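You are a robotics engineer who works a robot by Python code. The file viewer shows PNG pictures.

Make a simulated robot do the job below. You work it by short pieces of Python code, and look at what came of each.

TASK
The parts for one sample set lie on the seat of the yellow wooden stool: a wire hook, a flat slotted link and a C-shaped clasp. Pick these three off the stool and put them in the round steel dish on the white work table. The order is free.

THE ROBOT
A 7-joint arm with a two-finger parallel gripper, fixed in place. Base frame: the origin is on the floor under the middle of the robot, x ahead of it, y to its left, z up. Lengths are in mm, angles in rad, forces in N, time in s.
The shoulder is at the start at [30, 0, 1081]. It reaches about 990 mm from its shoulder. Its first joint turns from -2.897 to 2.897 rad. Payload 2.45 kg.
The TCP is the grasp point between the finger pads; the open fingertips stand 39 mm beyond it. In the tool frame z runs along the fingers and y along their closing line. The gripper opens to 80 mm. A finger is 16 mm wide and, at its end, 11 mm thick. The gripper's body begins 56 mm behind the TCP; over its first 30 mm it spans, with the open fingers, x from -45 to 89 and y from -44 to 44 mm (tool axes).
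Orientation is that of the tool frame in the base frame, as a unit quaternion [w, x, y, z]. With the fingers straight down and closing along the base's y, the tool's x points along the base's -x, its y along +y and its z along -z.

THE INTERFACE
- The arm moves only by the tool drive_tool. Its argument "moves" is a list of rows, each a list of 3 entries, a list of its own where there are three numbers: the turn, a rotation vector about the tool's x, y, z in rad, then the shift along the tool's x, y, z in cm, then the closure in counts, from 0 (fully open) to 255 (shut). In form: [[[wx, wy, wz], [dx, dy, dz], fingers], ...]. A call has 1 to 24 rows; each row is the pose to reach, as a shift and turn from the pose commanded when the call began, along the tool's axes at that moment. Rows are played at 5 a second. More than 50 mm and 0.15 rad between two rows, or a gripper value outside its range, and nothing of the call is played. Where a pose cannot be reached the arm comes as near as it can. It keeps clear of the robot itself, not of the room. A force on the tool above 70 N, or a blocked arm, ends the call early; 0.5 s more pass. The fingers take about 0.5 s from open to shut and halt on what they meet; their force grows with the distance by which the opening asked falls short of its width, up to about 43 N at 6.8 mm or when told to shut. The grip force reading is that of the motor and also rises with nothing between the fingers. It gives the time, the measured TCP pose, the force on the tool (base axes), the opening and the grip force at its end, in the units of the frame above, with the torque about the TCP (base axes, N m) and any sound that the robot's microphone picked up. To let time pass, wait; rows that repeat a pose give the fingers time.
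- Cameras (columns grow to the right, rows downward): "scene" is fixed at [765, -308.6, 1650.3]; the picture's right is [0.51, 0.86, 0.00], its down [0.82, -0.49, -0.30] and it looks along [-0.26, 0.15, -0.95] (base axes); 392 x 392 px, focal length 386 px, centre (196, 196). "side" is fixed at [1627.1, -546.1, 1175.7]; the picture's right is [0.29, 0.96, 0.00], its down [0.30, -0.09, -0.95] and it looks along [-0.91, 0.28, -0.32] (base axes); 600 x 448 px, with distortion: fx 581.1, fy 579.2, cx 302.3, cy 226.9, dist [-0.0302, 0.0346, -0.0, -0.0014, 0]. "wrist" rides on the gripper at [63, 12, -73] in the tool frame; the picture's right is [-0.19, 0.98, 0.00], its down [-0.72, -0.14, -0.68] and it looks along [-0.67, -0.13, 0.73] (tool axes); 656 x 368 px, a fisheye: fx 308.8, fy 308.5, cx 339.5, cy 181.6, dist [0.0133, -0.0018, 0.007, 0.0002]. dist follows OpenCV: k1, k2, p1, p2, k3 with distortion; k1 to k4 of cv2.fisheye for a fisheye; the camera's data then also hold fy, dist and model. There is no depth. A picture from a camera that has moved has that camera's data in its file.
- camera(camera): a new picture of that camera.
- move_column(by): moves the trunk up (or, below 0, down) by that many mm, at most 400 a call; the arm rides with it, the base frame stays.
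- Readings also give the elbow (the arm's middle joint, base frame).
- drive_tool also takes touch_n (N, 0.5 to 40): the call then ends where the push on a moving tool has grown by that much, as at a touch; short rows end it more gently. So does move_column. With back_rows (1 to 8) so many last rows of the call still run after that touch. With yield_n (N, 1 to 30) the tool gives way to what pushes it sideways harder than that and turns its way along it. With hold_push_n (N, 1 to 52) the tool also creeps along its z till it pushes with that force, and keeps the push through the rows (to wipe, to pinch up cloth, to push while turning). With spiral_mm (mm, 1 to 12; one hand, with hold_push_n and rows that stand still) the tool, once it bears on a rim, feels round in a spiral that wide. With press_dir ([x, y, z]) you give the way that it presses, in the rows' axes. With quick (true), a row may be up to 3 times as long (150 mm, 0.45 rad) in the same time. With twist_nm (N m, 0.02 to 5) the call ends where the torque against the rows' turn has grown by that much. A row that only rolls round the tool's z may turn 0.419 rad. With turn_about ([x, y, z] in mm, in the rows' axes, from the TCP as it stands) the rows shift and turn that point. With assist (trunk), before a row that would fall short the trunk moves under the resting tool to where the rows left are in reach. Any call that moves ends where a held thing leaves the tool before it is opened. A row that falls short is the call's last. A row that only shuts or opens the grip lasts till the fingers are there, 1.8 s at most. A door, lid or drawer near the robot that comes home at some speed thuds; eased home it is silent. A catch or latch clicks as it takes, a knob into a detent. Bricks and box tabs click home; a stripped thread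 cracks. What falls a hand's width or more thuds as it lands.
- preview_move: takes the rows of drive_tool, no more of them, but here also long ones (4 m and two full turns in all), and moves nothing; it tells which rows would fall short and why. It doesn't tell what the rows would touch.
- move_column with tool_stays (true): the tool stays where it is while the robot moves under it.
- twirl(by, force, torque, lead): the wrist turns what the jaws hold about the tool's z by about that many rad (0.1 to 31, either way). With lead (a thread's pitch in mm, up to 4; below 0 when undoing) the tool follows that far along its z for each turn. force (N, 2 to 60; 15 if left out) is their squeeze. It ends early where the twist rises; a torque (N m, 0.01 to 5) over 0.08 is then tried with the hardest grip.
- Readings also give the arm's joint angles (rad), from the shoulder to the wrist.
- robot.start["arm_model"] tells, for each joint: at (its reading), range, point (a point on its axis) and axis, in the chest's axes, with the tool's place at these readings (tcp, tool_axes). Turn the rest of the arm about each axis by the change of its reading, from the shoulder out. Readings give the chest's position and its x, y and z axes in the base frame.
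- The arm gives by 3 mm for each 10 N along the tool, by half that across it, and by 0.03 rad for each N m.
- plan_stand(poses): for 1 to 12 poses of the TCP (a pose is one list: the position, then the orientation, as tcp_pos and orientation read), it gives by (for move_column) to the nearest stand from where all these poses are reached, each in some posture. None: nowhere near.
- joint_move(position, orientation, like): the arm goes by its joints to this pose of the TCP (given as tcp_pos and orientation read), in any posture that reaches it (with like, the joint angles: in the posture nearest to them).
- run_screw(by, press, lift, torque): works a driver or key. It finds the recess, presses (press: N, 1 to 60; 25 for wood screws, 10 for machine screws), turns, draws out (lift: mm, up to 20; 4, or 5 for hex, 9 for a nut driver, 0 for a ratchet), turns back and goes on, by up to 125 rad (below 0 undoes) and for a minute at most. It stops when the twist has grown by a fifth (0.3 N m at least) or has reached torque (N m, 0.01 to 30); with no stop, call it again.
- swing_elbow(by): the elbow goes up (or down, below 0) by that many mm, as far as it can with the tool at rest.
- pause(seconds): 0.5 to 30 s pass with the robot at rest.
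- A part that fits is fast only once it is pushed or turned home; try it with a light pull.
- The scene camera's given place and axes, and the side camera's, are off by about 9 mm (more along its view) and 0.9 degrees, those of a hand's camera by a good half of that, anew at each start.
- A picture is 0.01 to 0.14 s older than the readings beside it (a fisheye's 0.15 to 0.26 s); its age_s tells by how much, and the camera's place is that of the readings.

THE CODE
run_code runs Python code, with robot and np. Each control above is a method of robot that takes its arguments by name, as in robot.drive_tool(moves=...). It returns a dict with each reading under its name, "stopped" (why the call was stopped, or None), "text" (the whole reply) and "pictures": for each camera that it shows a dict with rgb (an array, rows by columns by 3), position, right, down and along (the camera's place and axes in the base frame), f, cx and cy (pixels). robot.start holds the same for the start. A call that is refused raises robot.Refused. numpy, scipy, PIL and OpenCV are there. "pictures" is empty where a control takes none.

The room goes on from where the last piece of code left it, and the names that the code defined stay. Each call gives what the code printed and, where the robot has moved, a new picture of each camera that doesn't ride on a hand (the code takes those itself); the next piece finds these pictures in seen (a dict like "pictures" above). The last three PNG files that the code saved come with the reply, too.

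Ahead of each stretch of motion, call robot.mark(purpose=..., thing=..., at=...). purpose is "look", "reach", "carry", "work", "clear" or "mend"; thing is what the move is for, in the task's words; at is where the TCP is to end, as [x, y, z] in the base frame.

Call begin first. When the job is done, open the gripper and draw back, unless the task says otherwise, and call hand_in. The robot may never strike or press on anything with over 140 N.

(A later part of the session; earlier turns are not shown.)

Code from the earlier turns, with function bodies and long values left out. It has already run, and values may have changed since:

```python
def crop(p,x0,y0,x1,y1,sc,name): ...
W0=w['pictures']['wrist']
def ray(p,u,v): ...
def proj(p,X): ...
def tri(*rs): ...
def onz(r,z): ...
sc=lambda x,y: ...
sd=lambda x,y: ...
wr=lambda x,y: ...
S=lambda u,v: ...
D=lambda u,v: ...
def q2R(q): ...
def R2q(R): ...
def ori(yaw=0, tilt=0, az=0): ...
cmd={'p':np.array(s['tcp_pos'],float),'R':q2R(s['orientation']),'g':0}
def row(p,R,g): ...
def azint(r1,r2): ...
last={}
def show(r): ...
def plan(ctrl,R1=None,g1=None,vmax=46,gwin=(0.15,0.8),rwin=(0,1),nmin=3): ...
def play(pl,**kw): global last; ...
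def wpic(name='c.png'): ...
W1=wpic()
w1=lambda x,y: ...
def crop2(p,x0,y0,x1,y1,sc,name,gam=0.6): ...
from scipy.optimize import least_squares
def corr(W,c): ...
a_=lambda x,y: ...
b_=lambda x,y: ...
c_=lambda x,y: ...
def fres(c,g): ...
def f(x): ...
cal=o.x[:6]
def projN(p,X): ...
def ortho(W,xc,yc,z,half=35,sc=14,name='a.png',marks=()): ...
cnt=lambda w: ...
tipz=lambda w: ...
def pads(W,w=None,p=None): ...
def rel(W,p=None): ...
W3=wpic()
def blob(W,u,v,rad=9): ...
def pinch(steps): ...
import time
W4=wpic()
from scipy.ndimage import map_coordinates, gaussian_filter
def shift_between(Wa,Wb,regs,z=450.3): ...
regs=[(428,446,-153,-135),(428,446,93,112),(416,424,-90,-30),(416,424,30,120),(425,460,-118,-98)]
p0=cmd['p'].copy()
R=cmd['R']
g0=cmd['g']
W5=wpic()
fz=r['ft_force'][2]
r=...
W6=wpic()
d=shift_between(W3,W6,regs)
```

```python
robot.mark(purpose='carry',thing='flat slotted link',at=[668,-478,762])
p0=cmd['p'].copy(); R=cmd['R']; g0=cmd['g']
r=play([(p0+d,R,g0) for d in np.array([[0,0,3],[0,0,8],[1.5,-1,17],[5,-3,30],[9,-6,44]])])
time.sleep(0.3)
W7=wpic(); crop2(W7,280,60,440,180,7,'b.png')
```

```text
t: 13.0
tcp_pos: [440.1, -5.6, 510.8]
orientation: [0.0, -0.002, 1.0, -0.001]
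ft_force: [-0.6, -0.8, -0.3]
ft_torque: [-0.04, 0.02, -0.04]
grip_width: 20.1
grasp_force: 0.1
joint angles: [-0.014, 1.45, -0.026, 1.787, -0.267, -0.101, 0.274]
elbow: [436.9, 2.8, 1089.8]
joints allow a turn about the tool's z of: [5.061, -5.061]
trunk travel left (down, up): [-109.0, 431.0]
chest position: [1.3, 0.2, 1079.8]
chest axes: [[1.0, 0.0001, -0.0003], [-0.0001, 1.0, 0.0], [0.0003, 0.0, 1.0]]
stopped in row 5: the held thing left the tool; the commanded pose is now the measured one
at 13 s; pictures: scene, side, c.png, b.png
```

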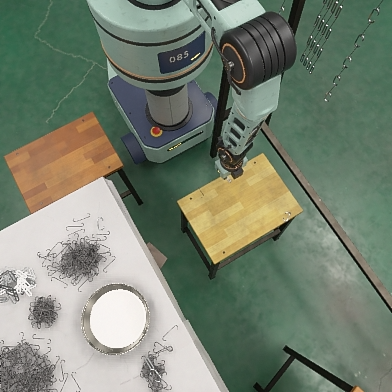

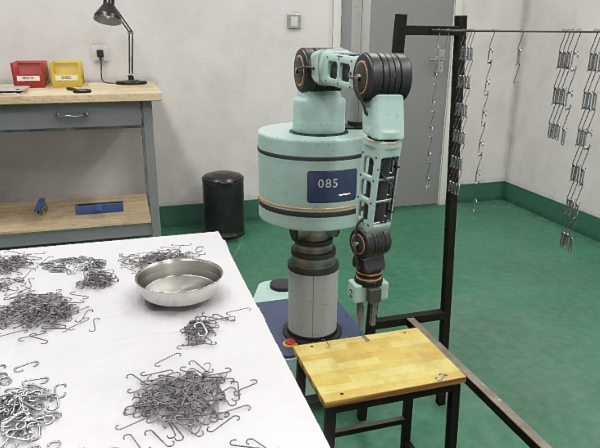

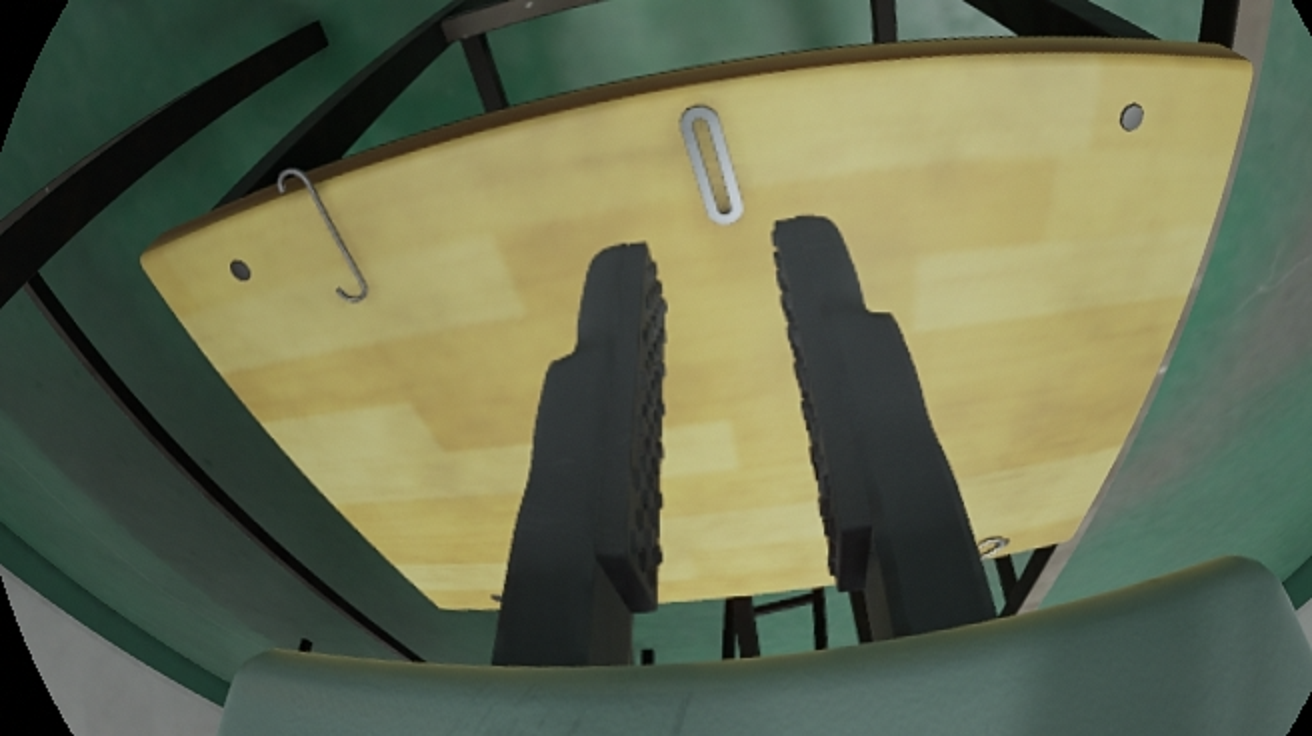

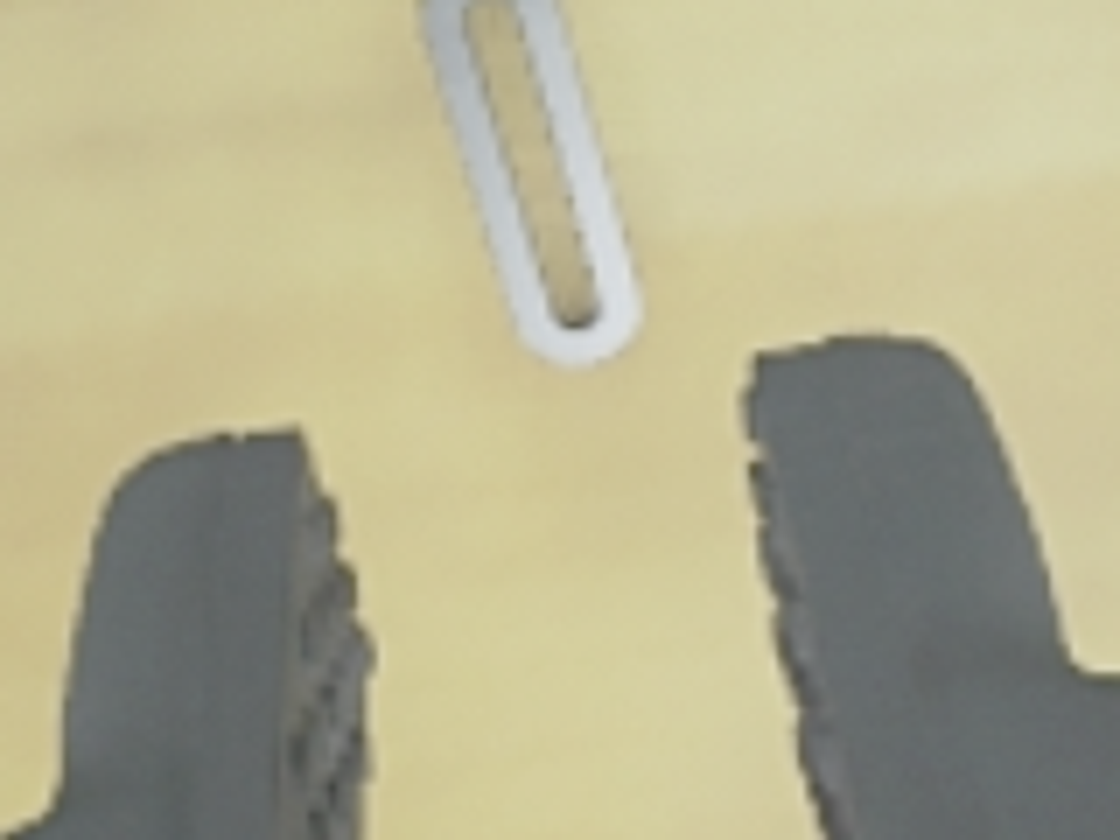

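```python
W7=wpic(); d=shift_between(W3,W7,regs); print(d,W3['tcp']+d[0],W7['tcp'])
ortho(rel(W7),442,-4,451.5,half=25,sc=20,name='a.png',marks=pads(W7))
print(cmd['p'],R2q(cmd['R']))
```

```text
(array([ 7.586, -5.661, 40.468]), np.float64(6.153855264762396)) [441.386  -5.461 509.468] [440.1  -5.6 510.8]
[440.1  -5.6 510.8] [0.0, -0.0019999950000187503, 0.9999975000093752, -0.0009999975000093751]
at 13 s; pictures: c.png, a.png
```

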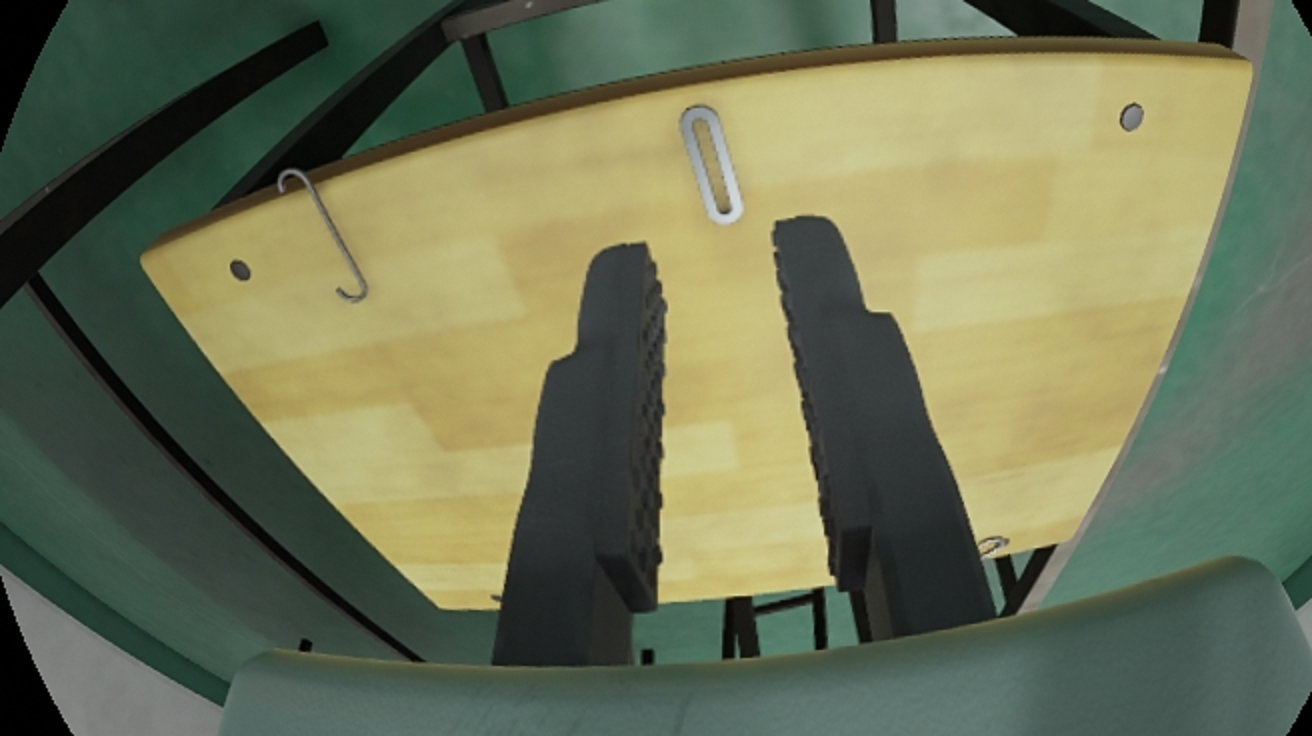

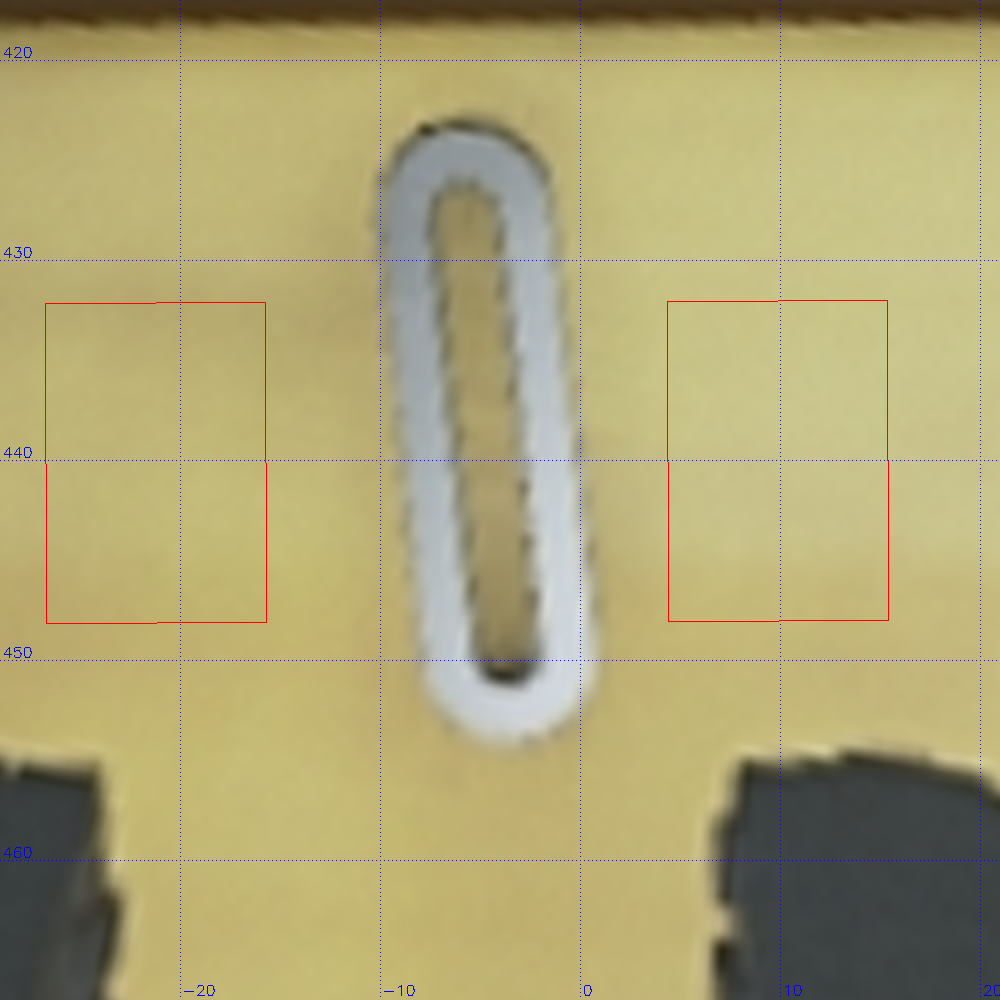

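```python
robot.mark(purpose='mend',thing='flat slotted link',at=[438.6,-4.8,467])
R=ori(5.3)
r=play(plan([[438.6,-4.8,475]],R,cnt(14.2),vmax=14,gwin=(-1,0),nmin=4))
r=play([(np.array([438.6,-4.8,z]),R,cnt(14.2)) for z in np.arange(473.5,462,-1.5)],touch_n=2.5)
time.sleep(0.3)
W8=wpic(); d=shift_between(W3,W8,regs); print(d,W3['tcp']+d[0])
ortho(rel(W8,W3['tcp']+d[0]),440,-4,451.5,half=20,sc=24,name='a.png')
```

```text
t: 14.5
tcp_pos: [440.9, -4.4, 473.4]
orientation: [-0.002, -0.045, 0.999, 0.0]
ft_force: [-0.2, -0.5, -0.6]
ft_torque: [-0.01, 0.02, -0.01]
grip_width: 14.1
grasp_force: 0.1
joint angles: [-0.017, 1.539, -0.03, 1.7, -0.307, -0.099, 0.232]
elbow: [435.6, 6.7, 1055.2]
joints allow a turn about the tool's z of: [5.061, -4.887]
trunk travel left (down, up): [-109.0, 431.0]
chest position: [1.4, 0.2, 1079.8]
chest axes: [[1.0, 0.0001, -0.0004], [-0.0001, 1.0, 0.0], [0.0004, 0.0, 1.0]]
t: 16.2
tcp_pos: [441.8, -4.6, 469.3]
orientation: [-0.002, -0.045, 0.999, 0.0]
ft_force: [-0.1, 0.7, 1.5]
ft_torque: [-0.03, 0.01, 0.01]
grip_width: 14.1
grasp_force: 0.1
joint angles: [-0.019, 1.552, -0.028, 1.684, -0.305, -0.094, 0.23]
elbow: [433.5, 4.2, 1046.8]
joints allow a turn about the tool's z of: [5.061, -4.887]
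trunk travel left (down, up): [-109.0, 431.0]
chest position: [1.3, 0.2, 1079.8]
chest axes: [[1.0, 0.0001, -0.0003], [-0.0001, 1.0, 0.0], [0.0003, 0.0, 1.0]]
stopped in row 6: the force on the tool changed by as much as was asked; the commanded pose now lies on the row's line, as far along as the tool got
(array([ 7.084, -4.777, -0.324]), np.float64(3.9235806059775773)) [440.884  -4.577 468.676]
at 16 s; pictures: scene, side, c.png, a.png
```

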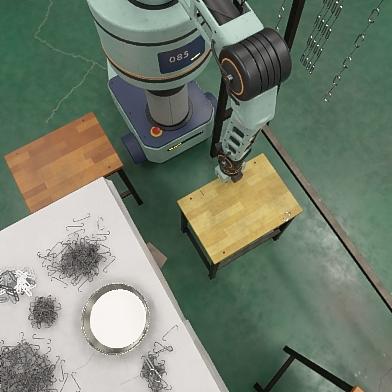

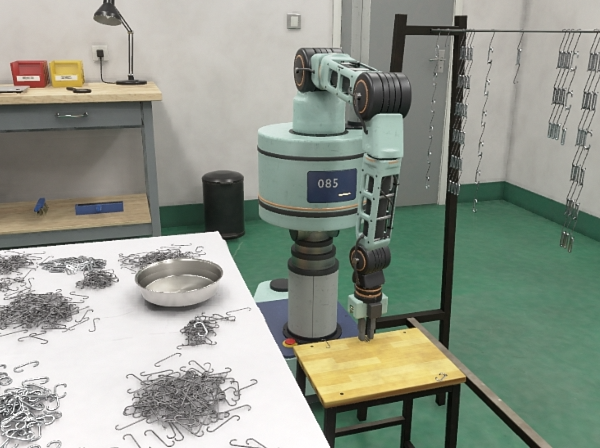

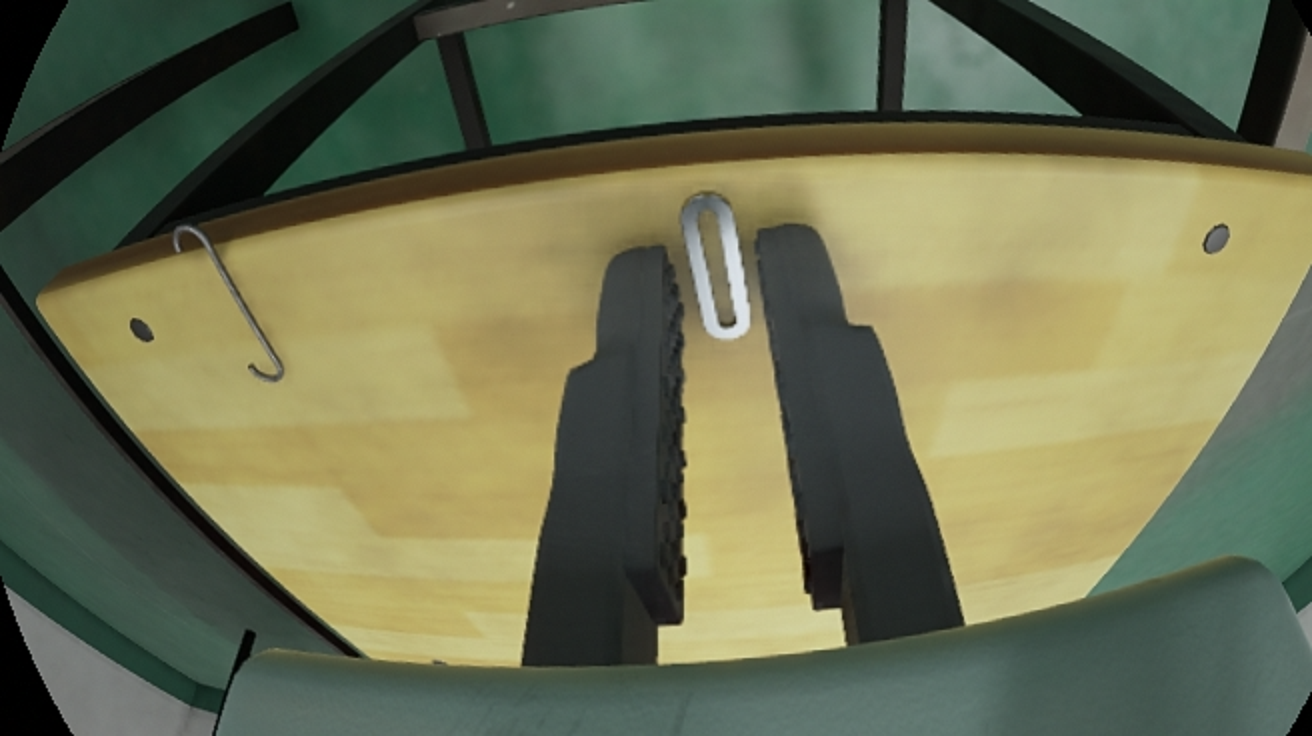

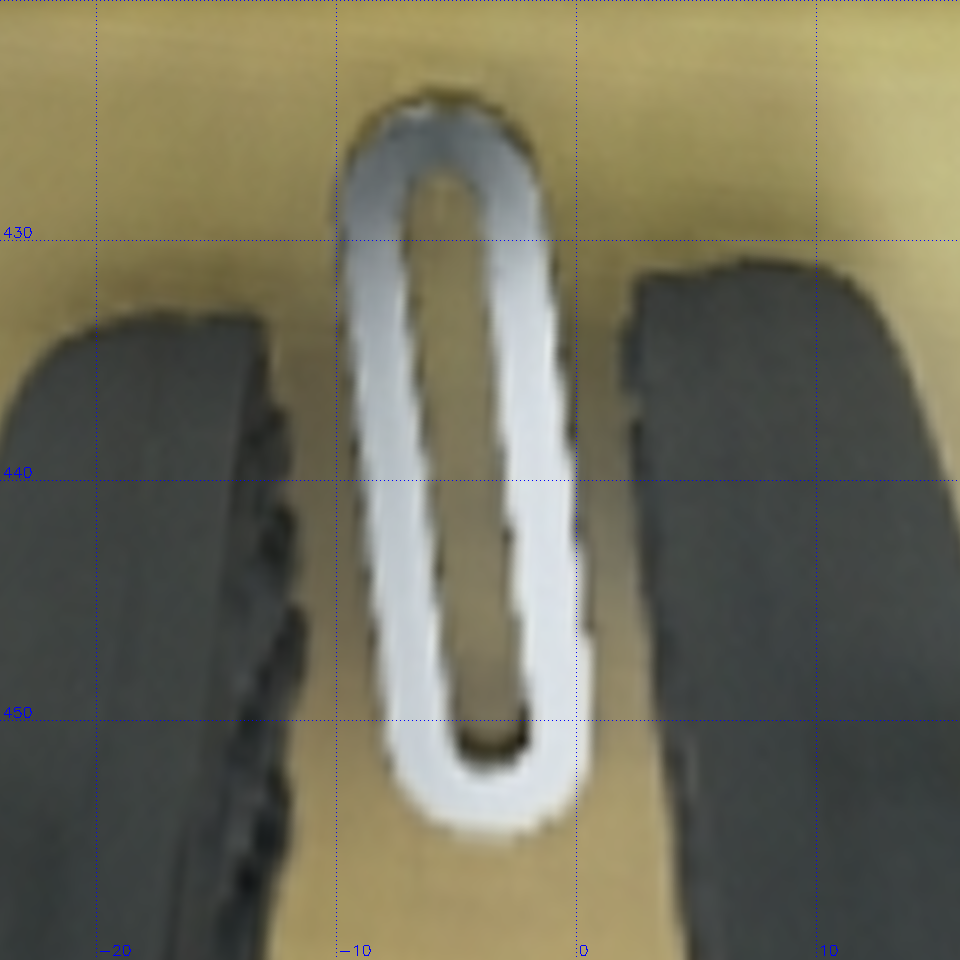

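```python
r=pinch([(1.8,14.2),(3.0,10.4),(3.0,10.4),(3.0,10.4)])
fz=r['mean force'][2]
if r['grip_width']>9.2 and fz<16:
    e=float(np.clip(0.9+(7-fz)*0.3,0,2))
    r=pinch([(e,0),(e,0),(e,0)])
if r['grip_width']>6:
    robot.mark(purpose='carry',thing='flat slotted link',at=[668,-478,762])
    p0=cmd['p'].copy(); R=cmd['R']
    r=play([(p0+d,R,255) for d in np.array([[0,0,3],[0,0,8],[1.5,-1,17],[5,-3,30],[9,-6,44]])])
time.sleep(0.3)
W9=wpic(); crop2(W9,280,60,440,180,7,'b.png')
```

```text
t: 17.5
tcp_pos: [440.1, -2.6, 466.5]
orientation: [0.0, -0.045, 0.999, -0.001]
ft_force: [0.5, -0.8, 3.4]
mean force: [0.01, -0.87, 4.91]
ft_torque: [0.02, -0.01, 0.0]
grip_width: 8.8
grasp_force: 0.1
joint angles: [-0.023, 1.555, -0.03, 1.682, -0.302, -0.099, 0.232]
elbow: [435.2, 10.4, 1047.8]
joints allow a turn about the tool's z of: [5.061, -4.887]
trunk travel left (down, up): [-109.0, 431.0]
chest position: [1.2, 0.2, 1079.8]
chest axes: [[1.0, 0.0001, -0.0002], [-0.0001, 1.0, 0.0], [0.0002, 0.0, 1.0]]
t: 19.0
tcp_pos: [447.7, -10.5, 509.4]
orientation: [-0.001, -0.045, 0.999, -0.001]
ft_force: [-0.7, -0.3, 0.5]
ft_torque: [-0.03, 0.0, 0.0]
grip_width: 8.8
grasp_force: 41.9
joint angles: [0.002, 1.449, -0.024, 1.768, -0.314, -0.079, 0.218]
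elbow: [437.8, -1.9, 1091.3]
joints allow a turn about the tool's z of: [5.236, -4.887]
trunk travel left (down, up): [-109.0, 431.0]
chest position: [1.3, 0.2, 1079.8]
chest axes: [[1.0, 0.0001, -0.0003], [-0.0001, 1.0, 0.0], [0.0003, 0.0, 1.0]]
at 19 s; pictures: scene, side, c.png, b.png
```

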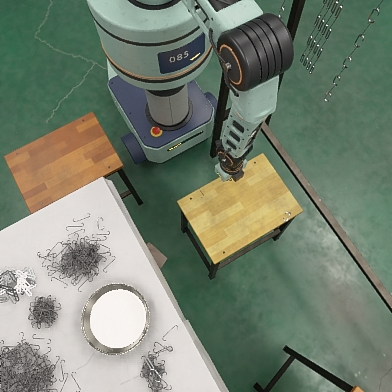

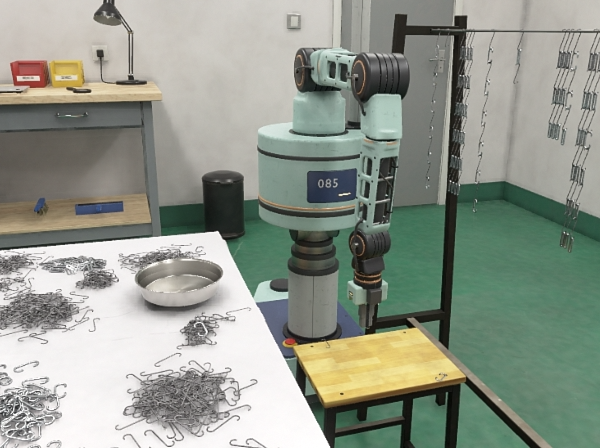

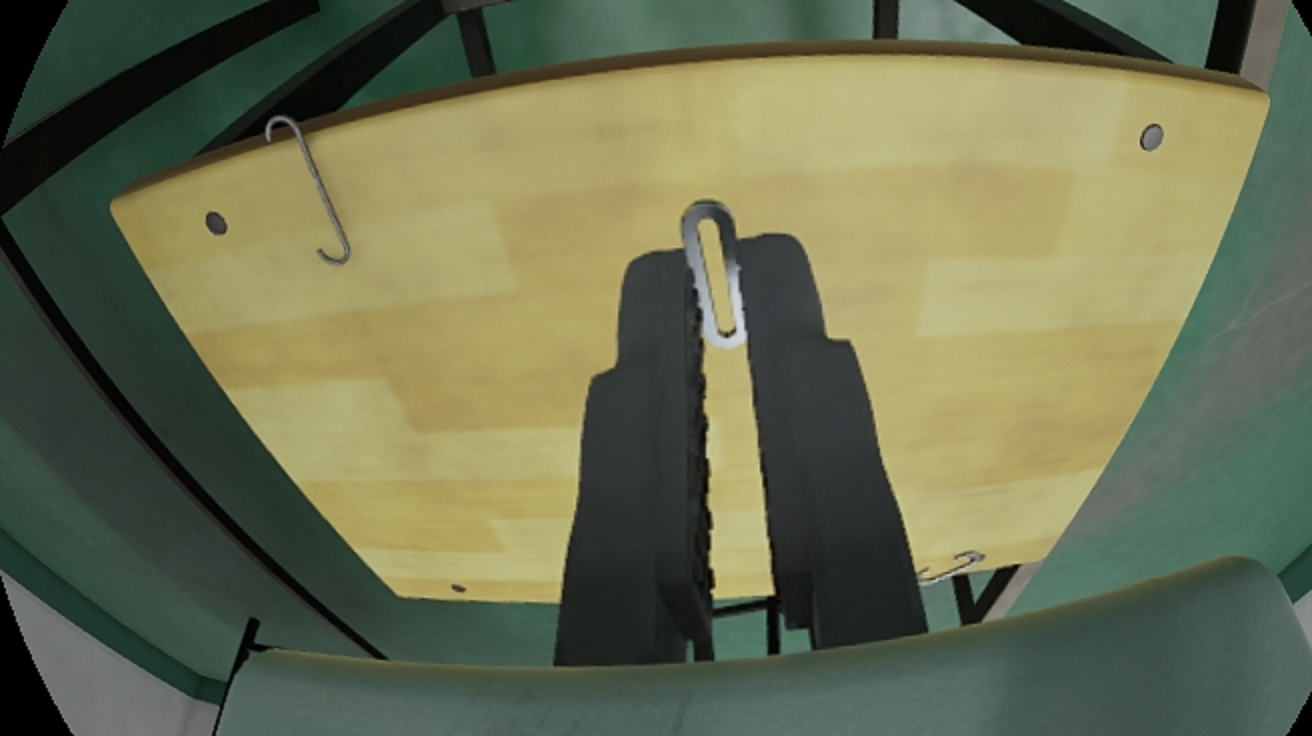

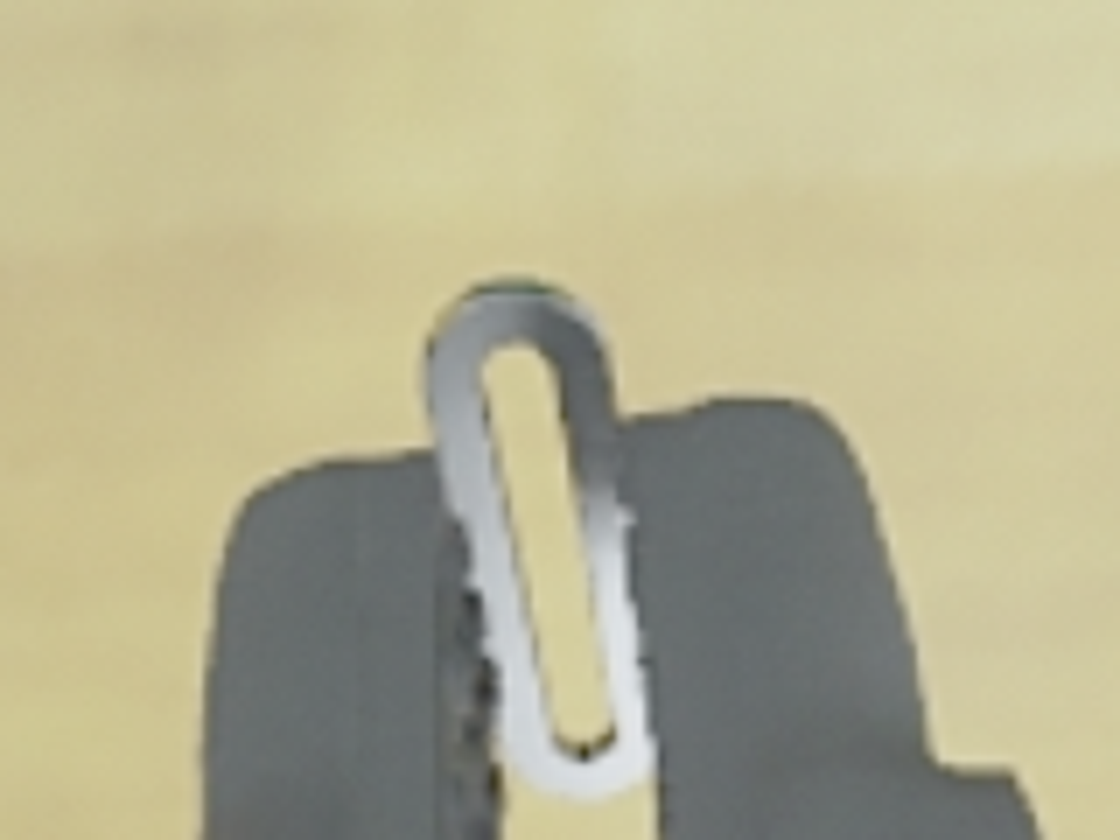

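```python
RDISH=ori(-33,15,-36)
pl=plan([[490,-50,700],[560,-200,870],[635,-430,875],[648,-470,830]],RDISH,255,rwin=(0.1,0.95))
print(len(pl),robot.preview_move(moves=[row(*x) for x in pl])['text']); print(np.array([x[0] for x in pl]).round(0))
print(robot.preview_move(moves=[row([662,-486,752],RDISH,255)])['text'])
r=play(pl)
time.sleep(0.3)
W10=wpic()
```

```text
18 every row is in reach
[[ 454.  -14.  527.]
 [ 461.  -22.  559.]
 [ 471.  -33.  600.]
 [ 480.  -46.  641.]
 [ 491.  -62.  681.]
 [ 502.  -80.  719.]
 [ 514. -102.  755.]
 [ 526. -128.  788.]
 [ 540. -158.  817.]
 [ 554. -193.  841.]
 [ 568. -231.  858.]
 [ 583. -271.  868.]
 [ 597. -312.  872.]
 [ 610. -354.  872.]
 [ 624. -396.  867.]
 [ 637. -436.  854.]
 [ 645. -460.  840.]
 [ 648. -470.  830.]]
every row is in reach
t: 23.0
tcp_pos: [642.2, -472.1, 830.0]
orientation: [0.126, 0.28, 0.951, -0.041]
ft_force: [0.3, -0.3, -0.2]
ft_torque: [0.02, 0.02, 0.0]
grip_width: 8.8
grasp_force: 42.2
joint angles: [0.728, 1.171, 0.145, 1.002, -0.169, 0.716, 0.0]
elbow: [325.2, -253.7, 1201.5]
joints allow a turn about the tool's z of: [3.491, -3.316]
trunk travel left (down, up): [-109.0, 431.0]
chest position: [1.4, 0.0, 1080.3]
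chest axes: [[1.0, 0.0001, -0.0004], [-0.0001, 1.0, 0.0001], [0.0004, -0.0001, 1.0]]
at 23 s; pictures: scene, side, c.png
```

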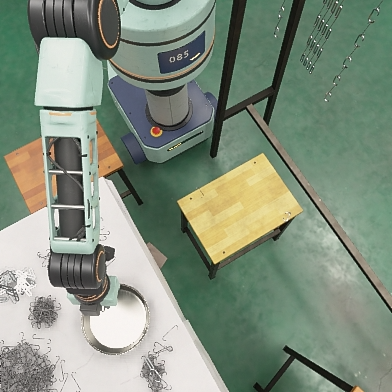

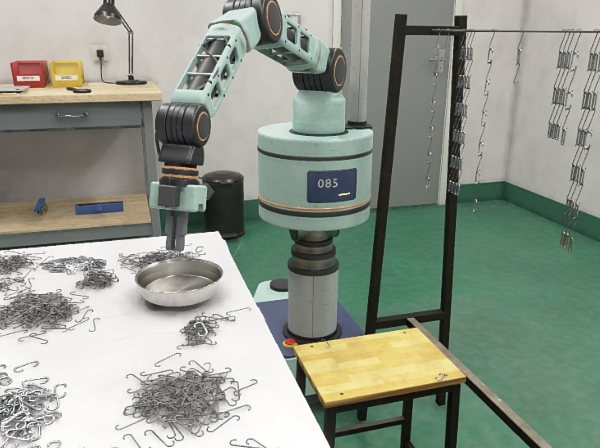

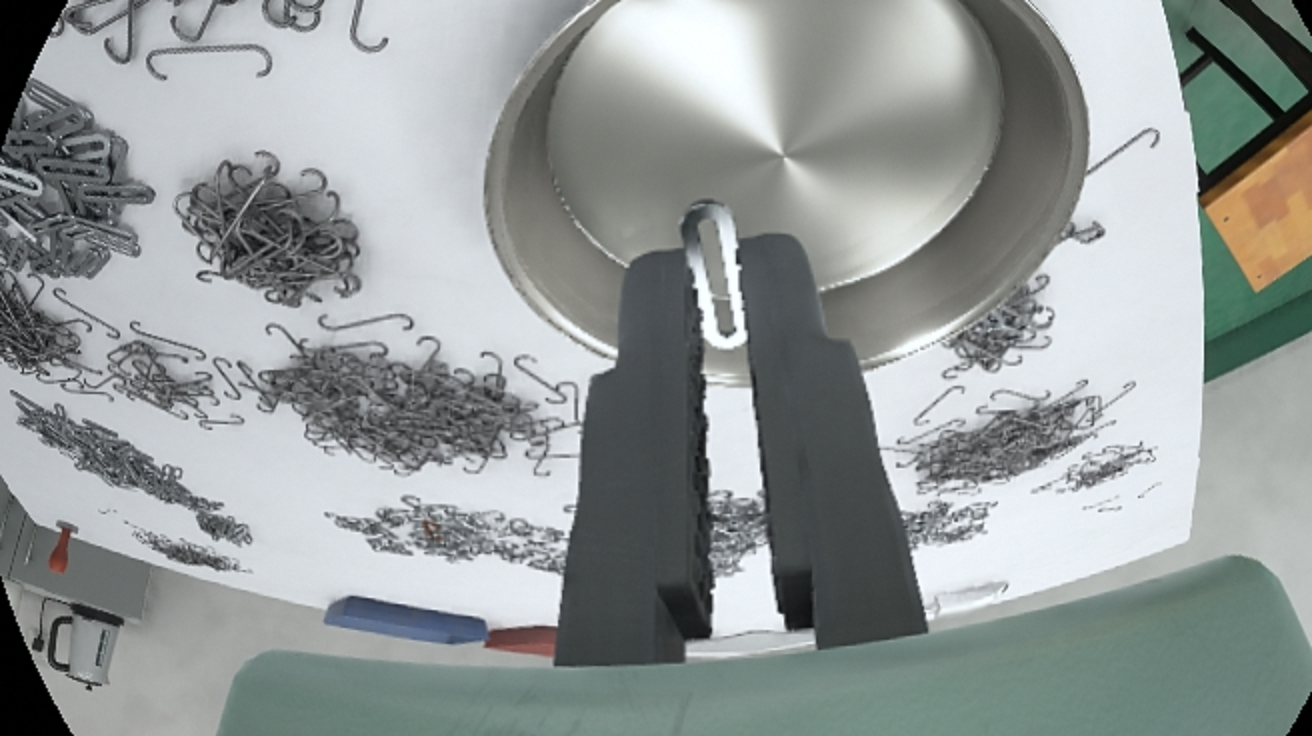

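```python
W10=wpic(); C=corr(rel(W10),cal); C0=corr(W0,cal)
w=lambda x,y:ray(C,x/2-.5,y/2-.5)
print('hook',tri(w(1150,129),S(60+932/8,260+522/8)),tri(w(1150,129),D(110+968/7,230+541/7)))
print('centre',tri(w(784,156),S(60+465/8,260+468/8)),tri(w(784,156),D(110+487/7,230+412/7)))
def circ(pp):
    A=np.c_[2*pp[:,:2],np.ones(len(pp))]; x=np.linalg.lstsq(A,(pp[:,:2]**2).sum(1),rcond=None)[0]; return x[:2],np.sqrt(x[2]+x[0]**2+x[1]**2)
for z in (735,740,745,750):
    print(z,onz(w(784,156),z),circ(np.array([onz(w(*u),z) for u in[(549,130),(575,222),(622,266),(830,290),(950,222),(1002,110),(965,8),(590,32)]])),circ(np.array([onz(S(60+a/8,260+b/8),z) for a,b in[(240,480),(690,450),(480,232),(450,705)]])))
for z in (770,775,780,785):
    print(z,circ(np.array([onz(w(*u),z) for u in[(485,190),(530,305),(610,360),(728,386),(900,360),(1060,240),(1089,130),(1030,5),(585,5)]])))
print(cmd['p'],last['tcp_pos'],W10['position'],rel(W10)['position'],R2q(cmd['R']))
```

```text
hook (array([ 758.2, -362.1,  736.5]), [7.1, 7.1]) (array([ 755.8, -372.6,  739.6]), [2.6, 2.6])
centre (array([ 676.3, -464.7,  755.5]), [6.5, 6.5]) (array([ 678.5, -476.6,  751.8]), [3.7, 3.7])
735 [ 691.317 -478.923  735.   ] (array([ 692.132, -479.809]), np.float64(70.62577811322161)) (array([ 674.76 , -461.064]), np.float64(63.62361424802366))
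740 [ 687.521 -477.09   740.   ] (array([ 688.308, -477.947]), np.float64(68.22185471254409)) (array([ 675.253, -460.231]), np.float64(63.27605817763217))
745 [ 683.725 -475.257  745.   ] (array([ 684.485, -476.084]), np.float64(65.81793131188185)) (array([ 675.746, -459.398]), np.float64(62.928502107221824))
750 [ 679.929 -473.425  750.   ] (array([ 680.661, -474.221]), np.float64(63.41400791121138)) (array([ 676.239, -458.565]), np.float64(62.580946036826006))
770 (array([ 688.947, -477.762]), np.float64(81.48670534111184))
775 (array([ 684.07 , -475.408]), np.float64(77.8455541204736))
780 (array([ 679.193, -473.054]), np.float64(74.20440289983311))
785 (array([ 674.316, -470.699]), np.float64(70.56325167919236))
[ 648. -470.  830.] [642.2, -472.1, 830.0] [ 583.6 -416.8  882.8] [ 582.205 -416.946  882.767] [0.12303940446089373, 0.28158555405801566, 0.9506168991188694, -0.043570538272718895]
at 23 s; pictures: c.png
```

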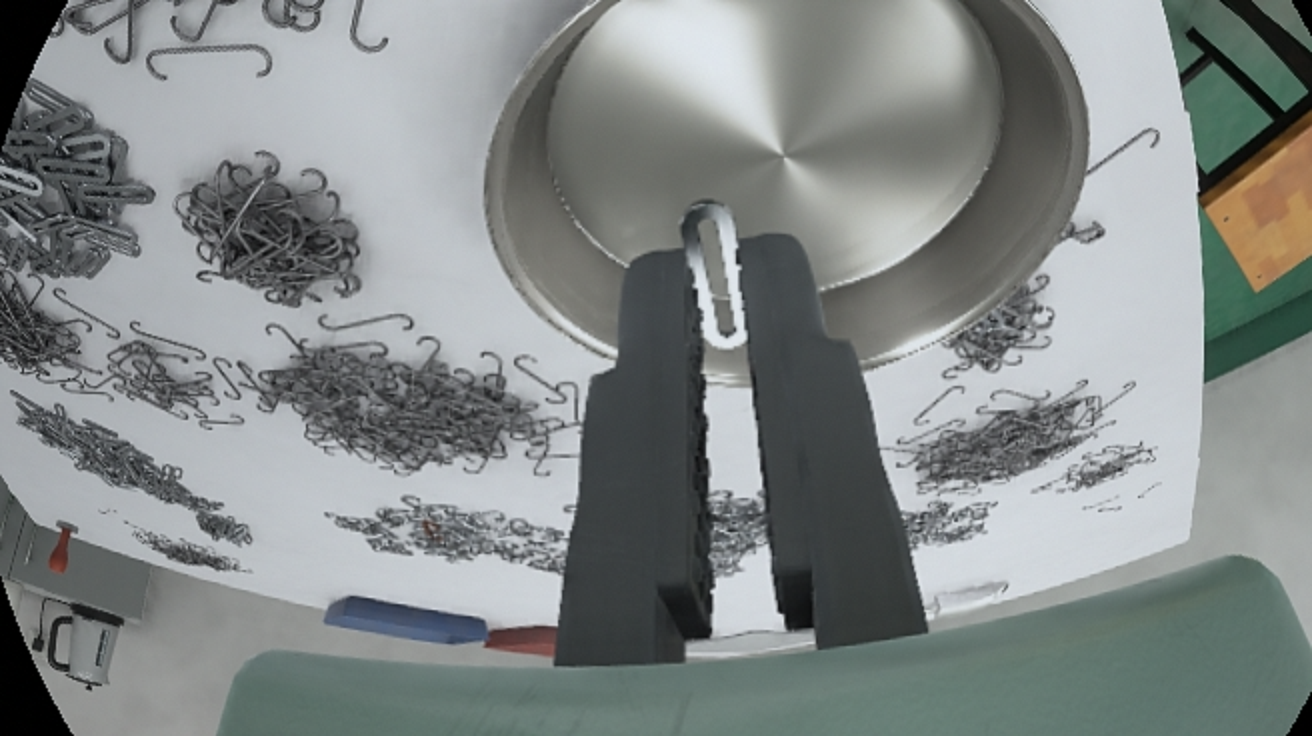

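```python
def sync(W=None):
    p=np.array(last['tcp_pos'],float)
    if W is not None: p=p+(W['position']-rel(W)['position'])/2
    cmd.update(p=p,R=q2R(last['orientation']))
sync(W10)
robot.mark(purpose='carry',thing='flat slotted link',at=[661,-494,773])
r=play(plan([[658,-491,797],[661,-494,780]],RDISH,255,vmax=18,nmin=4))
r=play([(np.array([661,-494,z]),RDISH,255) for z in (777.5,775,773,772)],touch_n=2.5)
time.sleep(0.3)
W11=wpic(); C2=corr(rel(W11),cal)
```

```text
t: 24.7
tcp_pos: [660.9, -493.2, 778.8]
orientation: [0.122, 0.284, 0.95, -0.046]
ft_force: [0.2, -0.2, -0.9]
ft_torque: [0.01, 0.02, -0.02]
grip_width: 8.8
grasp_force: 42.1
joint angles: [0.712, 1.358, 0.136, 0.742, -0.169, 0.787, -0.016]
elbow: [341.9, -259.9, 1127.7]
joints allow a turn about the tool's z of: [3.316, -3.142]
trunk travel left (down, up): [-109.0, 431.0]
chest position: [1.3, 0.0, 1080.3]
chest axes: [[1.0, 0.0001, -0.0003], [-0.0001, 1.0, 0.0002], [0.0003, -0.0002, 1.0]]
t: 26.2
tcp_pos: [661.5, -492.7, 775.1]
orientation: [0.122, 0.284, 0.95, -0.046]
ft_force: [-0.5, 0.2, 2.3]
ft_torque: [0.01, 0.04, 0.01]
grip_width: 8.8
grasp_force: 41.9
joint angles: [0.712, 1.368, 0.136, 0.735, -0.168, 0.785, -0.017]
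elbow: [342.3, -259.4, 1126.1]
joints allow a turn about the tool's z of: [3.316, -3.142]
trunk travel left (down, up): [-110.0, 430.0]
chest position: [1.2, 0.1, 1080.3]
chest axes: [[1.0, 0.0001, -0.0002], [-0.0001, 1.0, 0.0001], [0.0002, -0.0001, 1.0]]
stopped in row 4: the force on the tool changed by as much as was asked; the commanded pose now lies on the row's line, as far along as the tool got
at 26 s; pictures: scene, side, c.png
```

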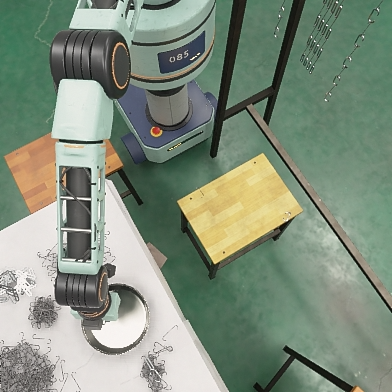

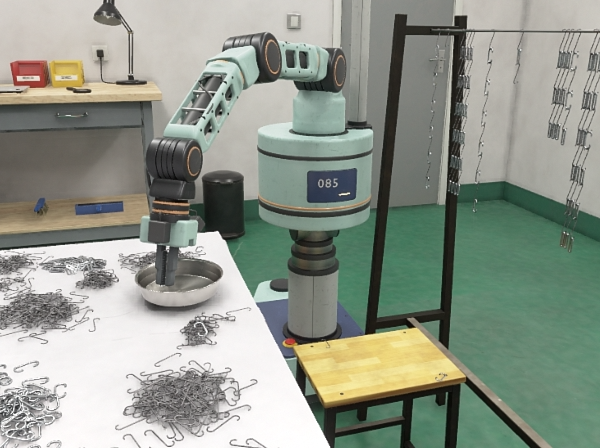

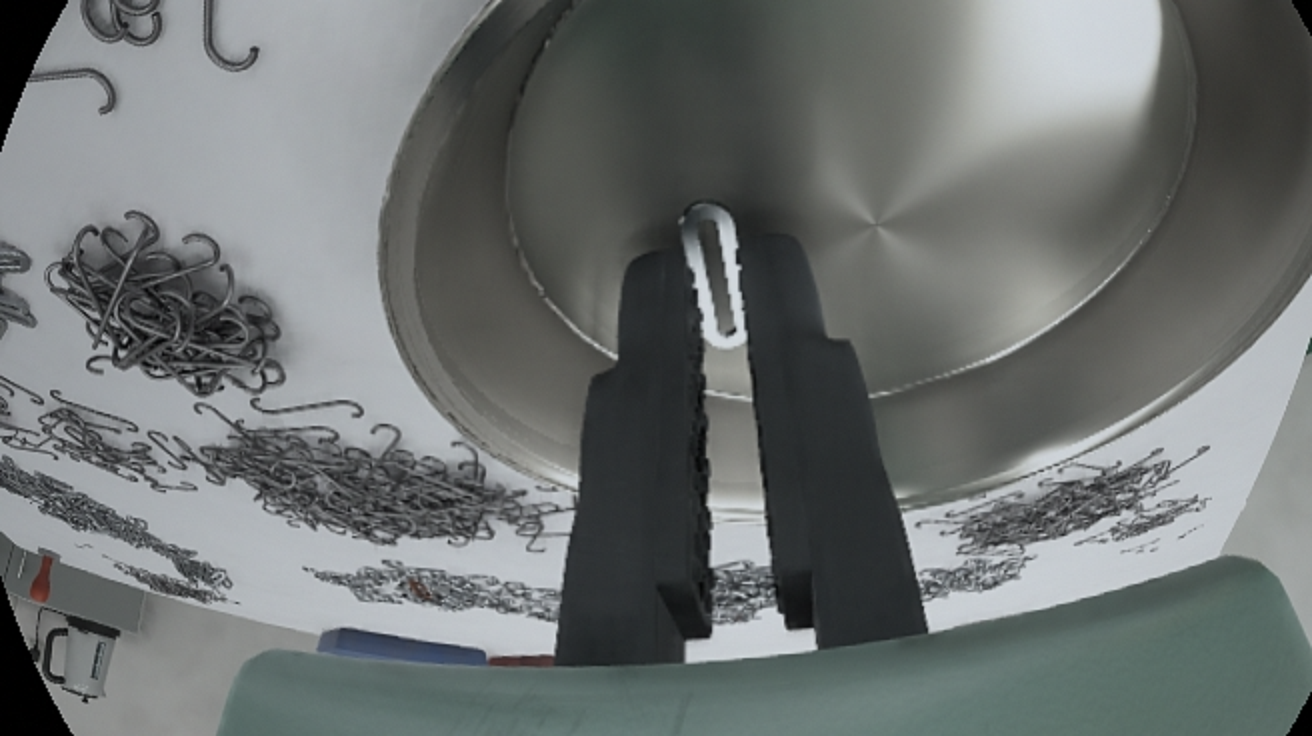

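```python
robot.mark(purpose='clear',thing='flat slotted link',at=[650,-482,825])
p0=cmd['p'].copy(); R=cmd['R']
r=play([(p0+[0,0,1.5],R,cnt(16))]*3+[(p0+d,R,cnt(16)) for d in np.array([[-1,1,8],[-4,3,24],[-11,11,50]])])
W12=wpic('a.png')
if r['stopped'] is None and r['grip_width']>12:
    robot.mark(purpose='reach',thing='wire hook',at=[435,-104.3,465])
    pl=plan([[630,-430,875],[540,-220,865],[445,-112,690],[435,-104.3,492]],ori(0),None,rwin=(0.05,0.85))
    pl=[(p,R,cnt(16) if i<8 else cnt(8.5)) for i,(p,R,g) in enumerate(pl)]
    print(len(pl),robot.preview_move(moves=[row(*x) for x in pl])['text'])
    r=play(pl)
    time.sleep(0.3)
    W13=wpic(); ortho(rel(W13),435,-106,451,half=28,sc=18,name='b.png',marks=pads(W13))
```

```text
t: 27.9
tcp_pos: [650.5, -482.7, 823.6]
orientation: [0.123, 0.284, 0.95, -0.046]
ft_force: [0.3, 0.0, 0.2]
ft_torque: [-0.01, -0.04, 0.01]
grip_width: 16.0
grasp_force: 0.0
joint angles: [0.719, 1.218, 0.131, 0.913, -0.164, 0.754, -0.003]
elbow: [327.7, -254.1, 1184.2]
joints allow a turn about the tool's z of: [3.491, -3.316]
trunk travel left (down, up): [-110.0, 430.0]
chest position: [0.3, -1.0, 1081.7]
chest axes: [[1.0, 0.0001, -0.0004], [-0.0001, 1.0, 0.0001], [0.0004, -0.0001, 1.0]]
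17 every row is in reach
t: 31.7
tcp_pos: [435.5, -103.6, 490.9]
orientation: [0.001, -0.001, 1.0, 0.002]
ft_force: [0.6, -0.1, -0.9]
ft_torque: [0.0, 0.02, -0.01]
grip_width: 8.3
grasp_force: 0.1
joint angles: [0.232, 1.496, -0.021, 1.724, -0.295, -0.084, 0.059]
elbow: [425.1, -93.8, 1070.1]
joints allow a turn about the tool's z of: [5.236, -4.712]
trunk travel left (down, up): [-110.0, 430.0]
chest position: [0.2, -1.0, 1081.6]
chest axes: [[1.0, 0.0001, -0.0003], [-0.0001, 1.0, 0.0001], [0.0003, -0.0001, 1.0]]
at 32 s; pictures: scene, side, a.png, c.png, b.png
```

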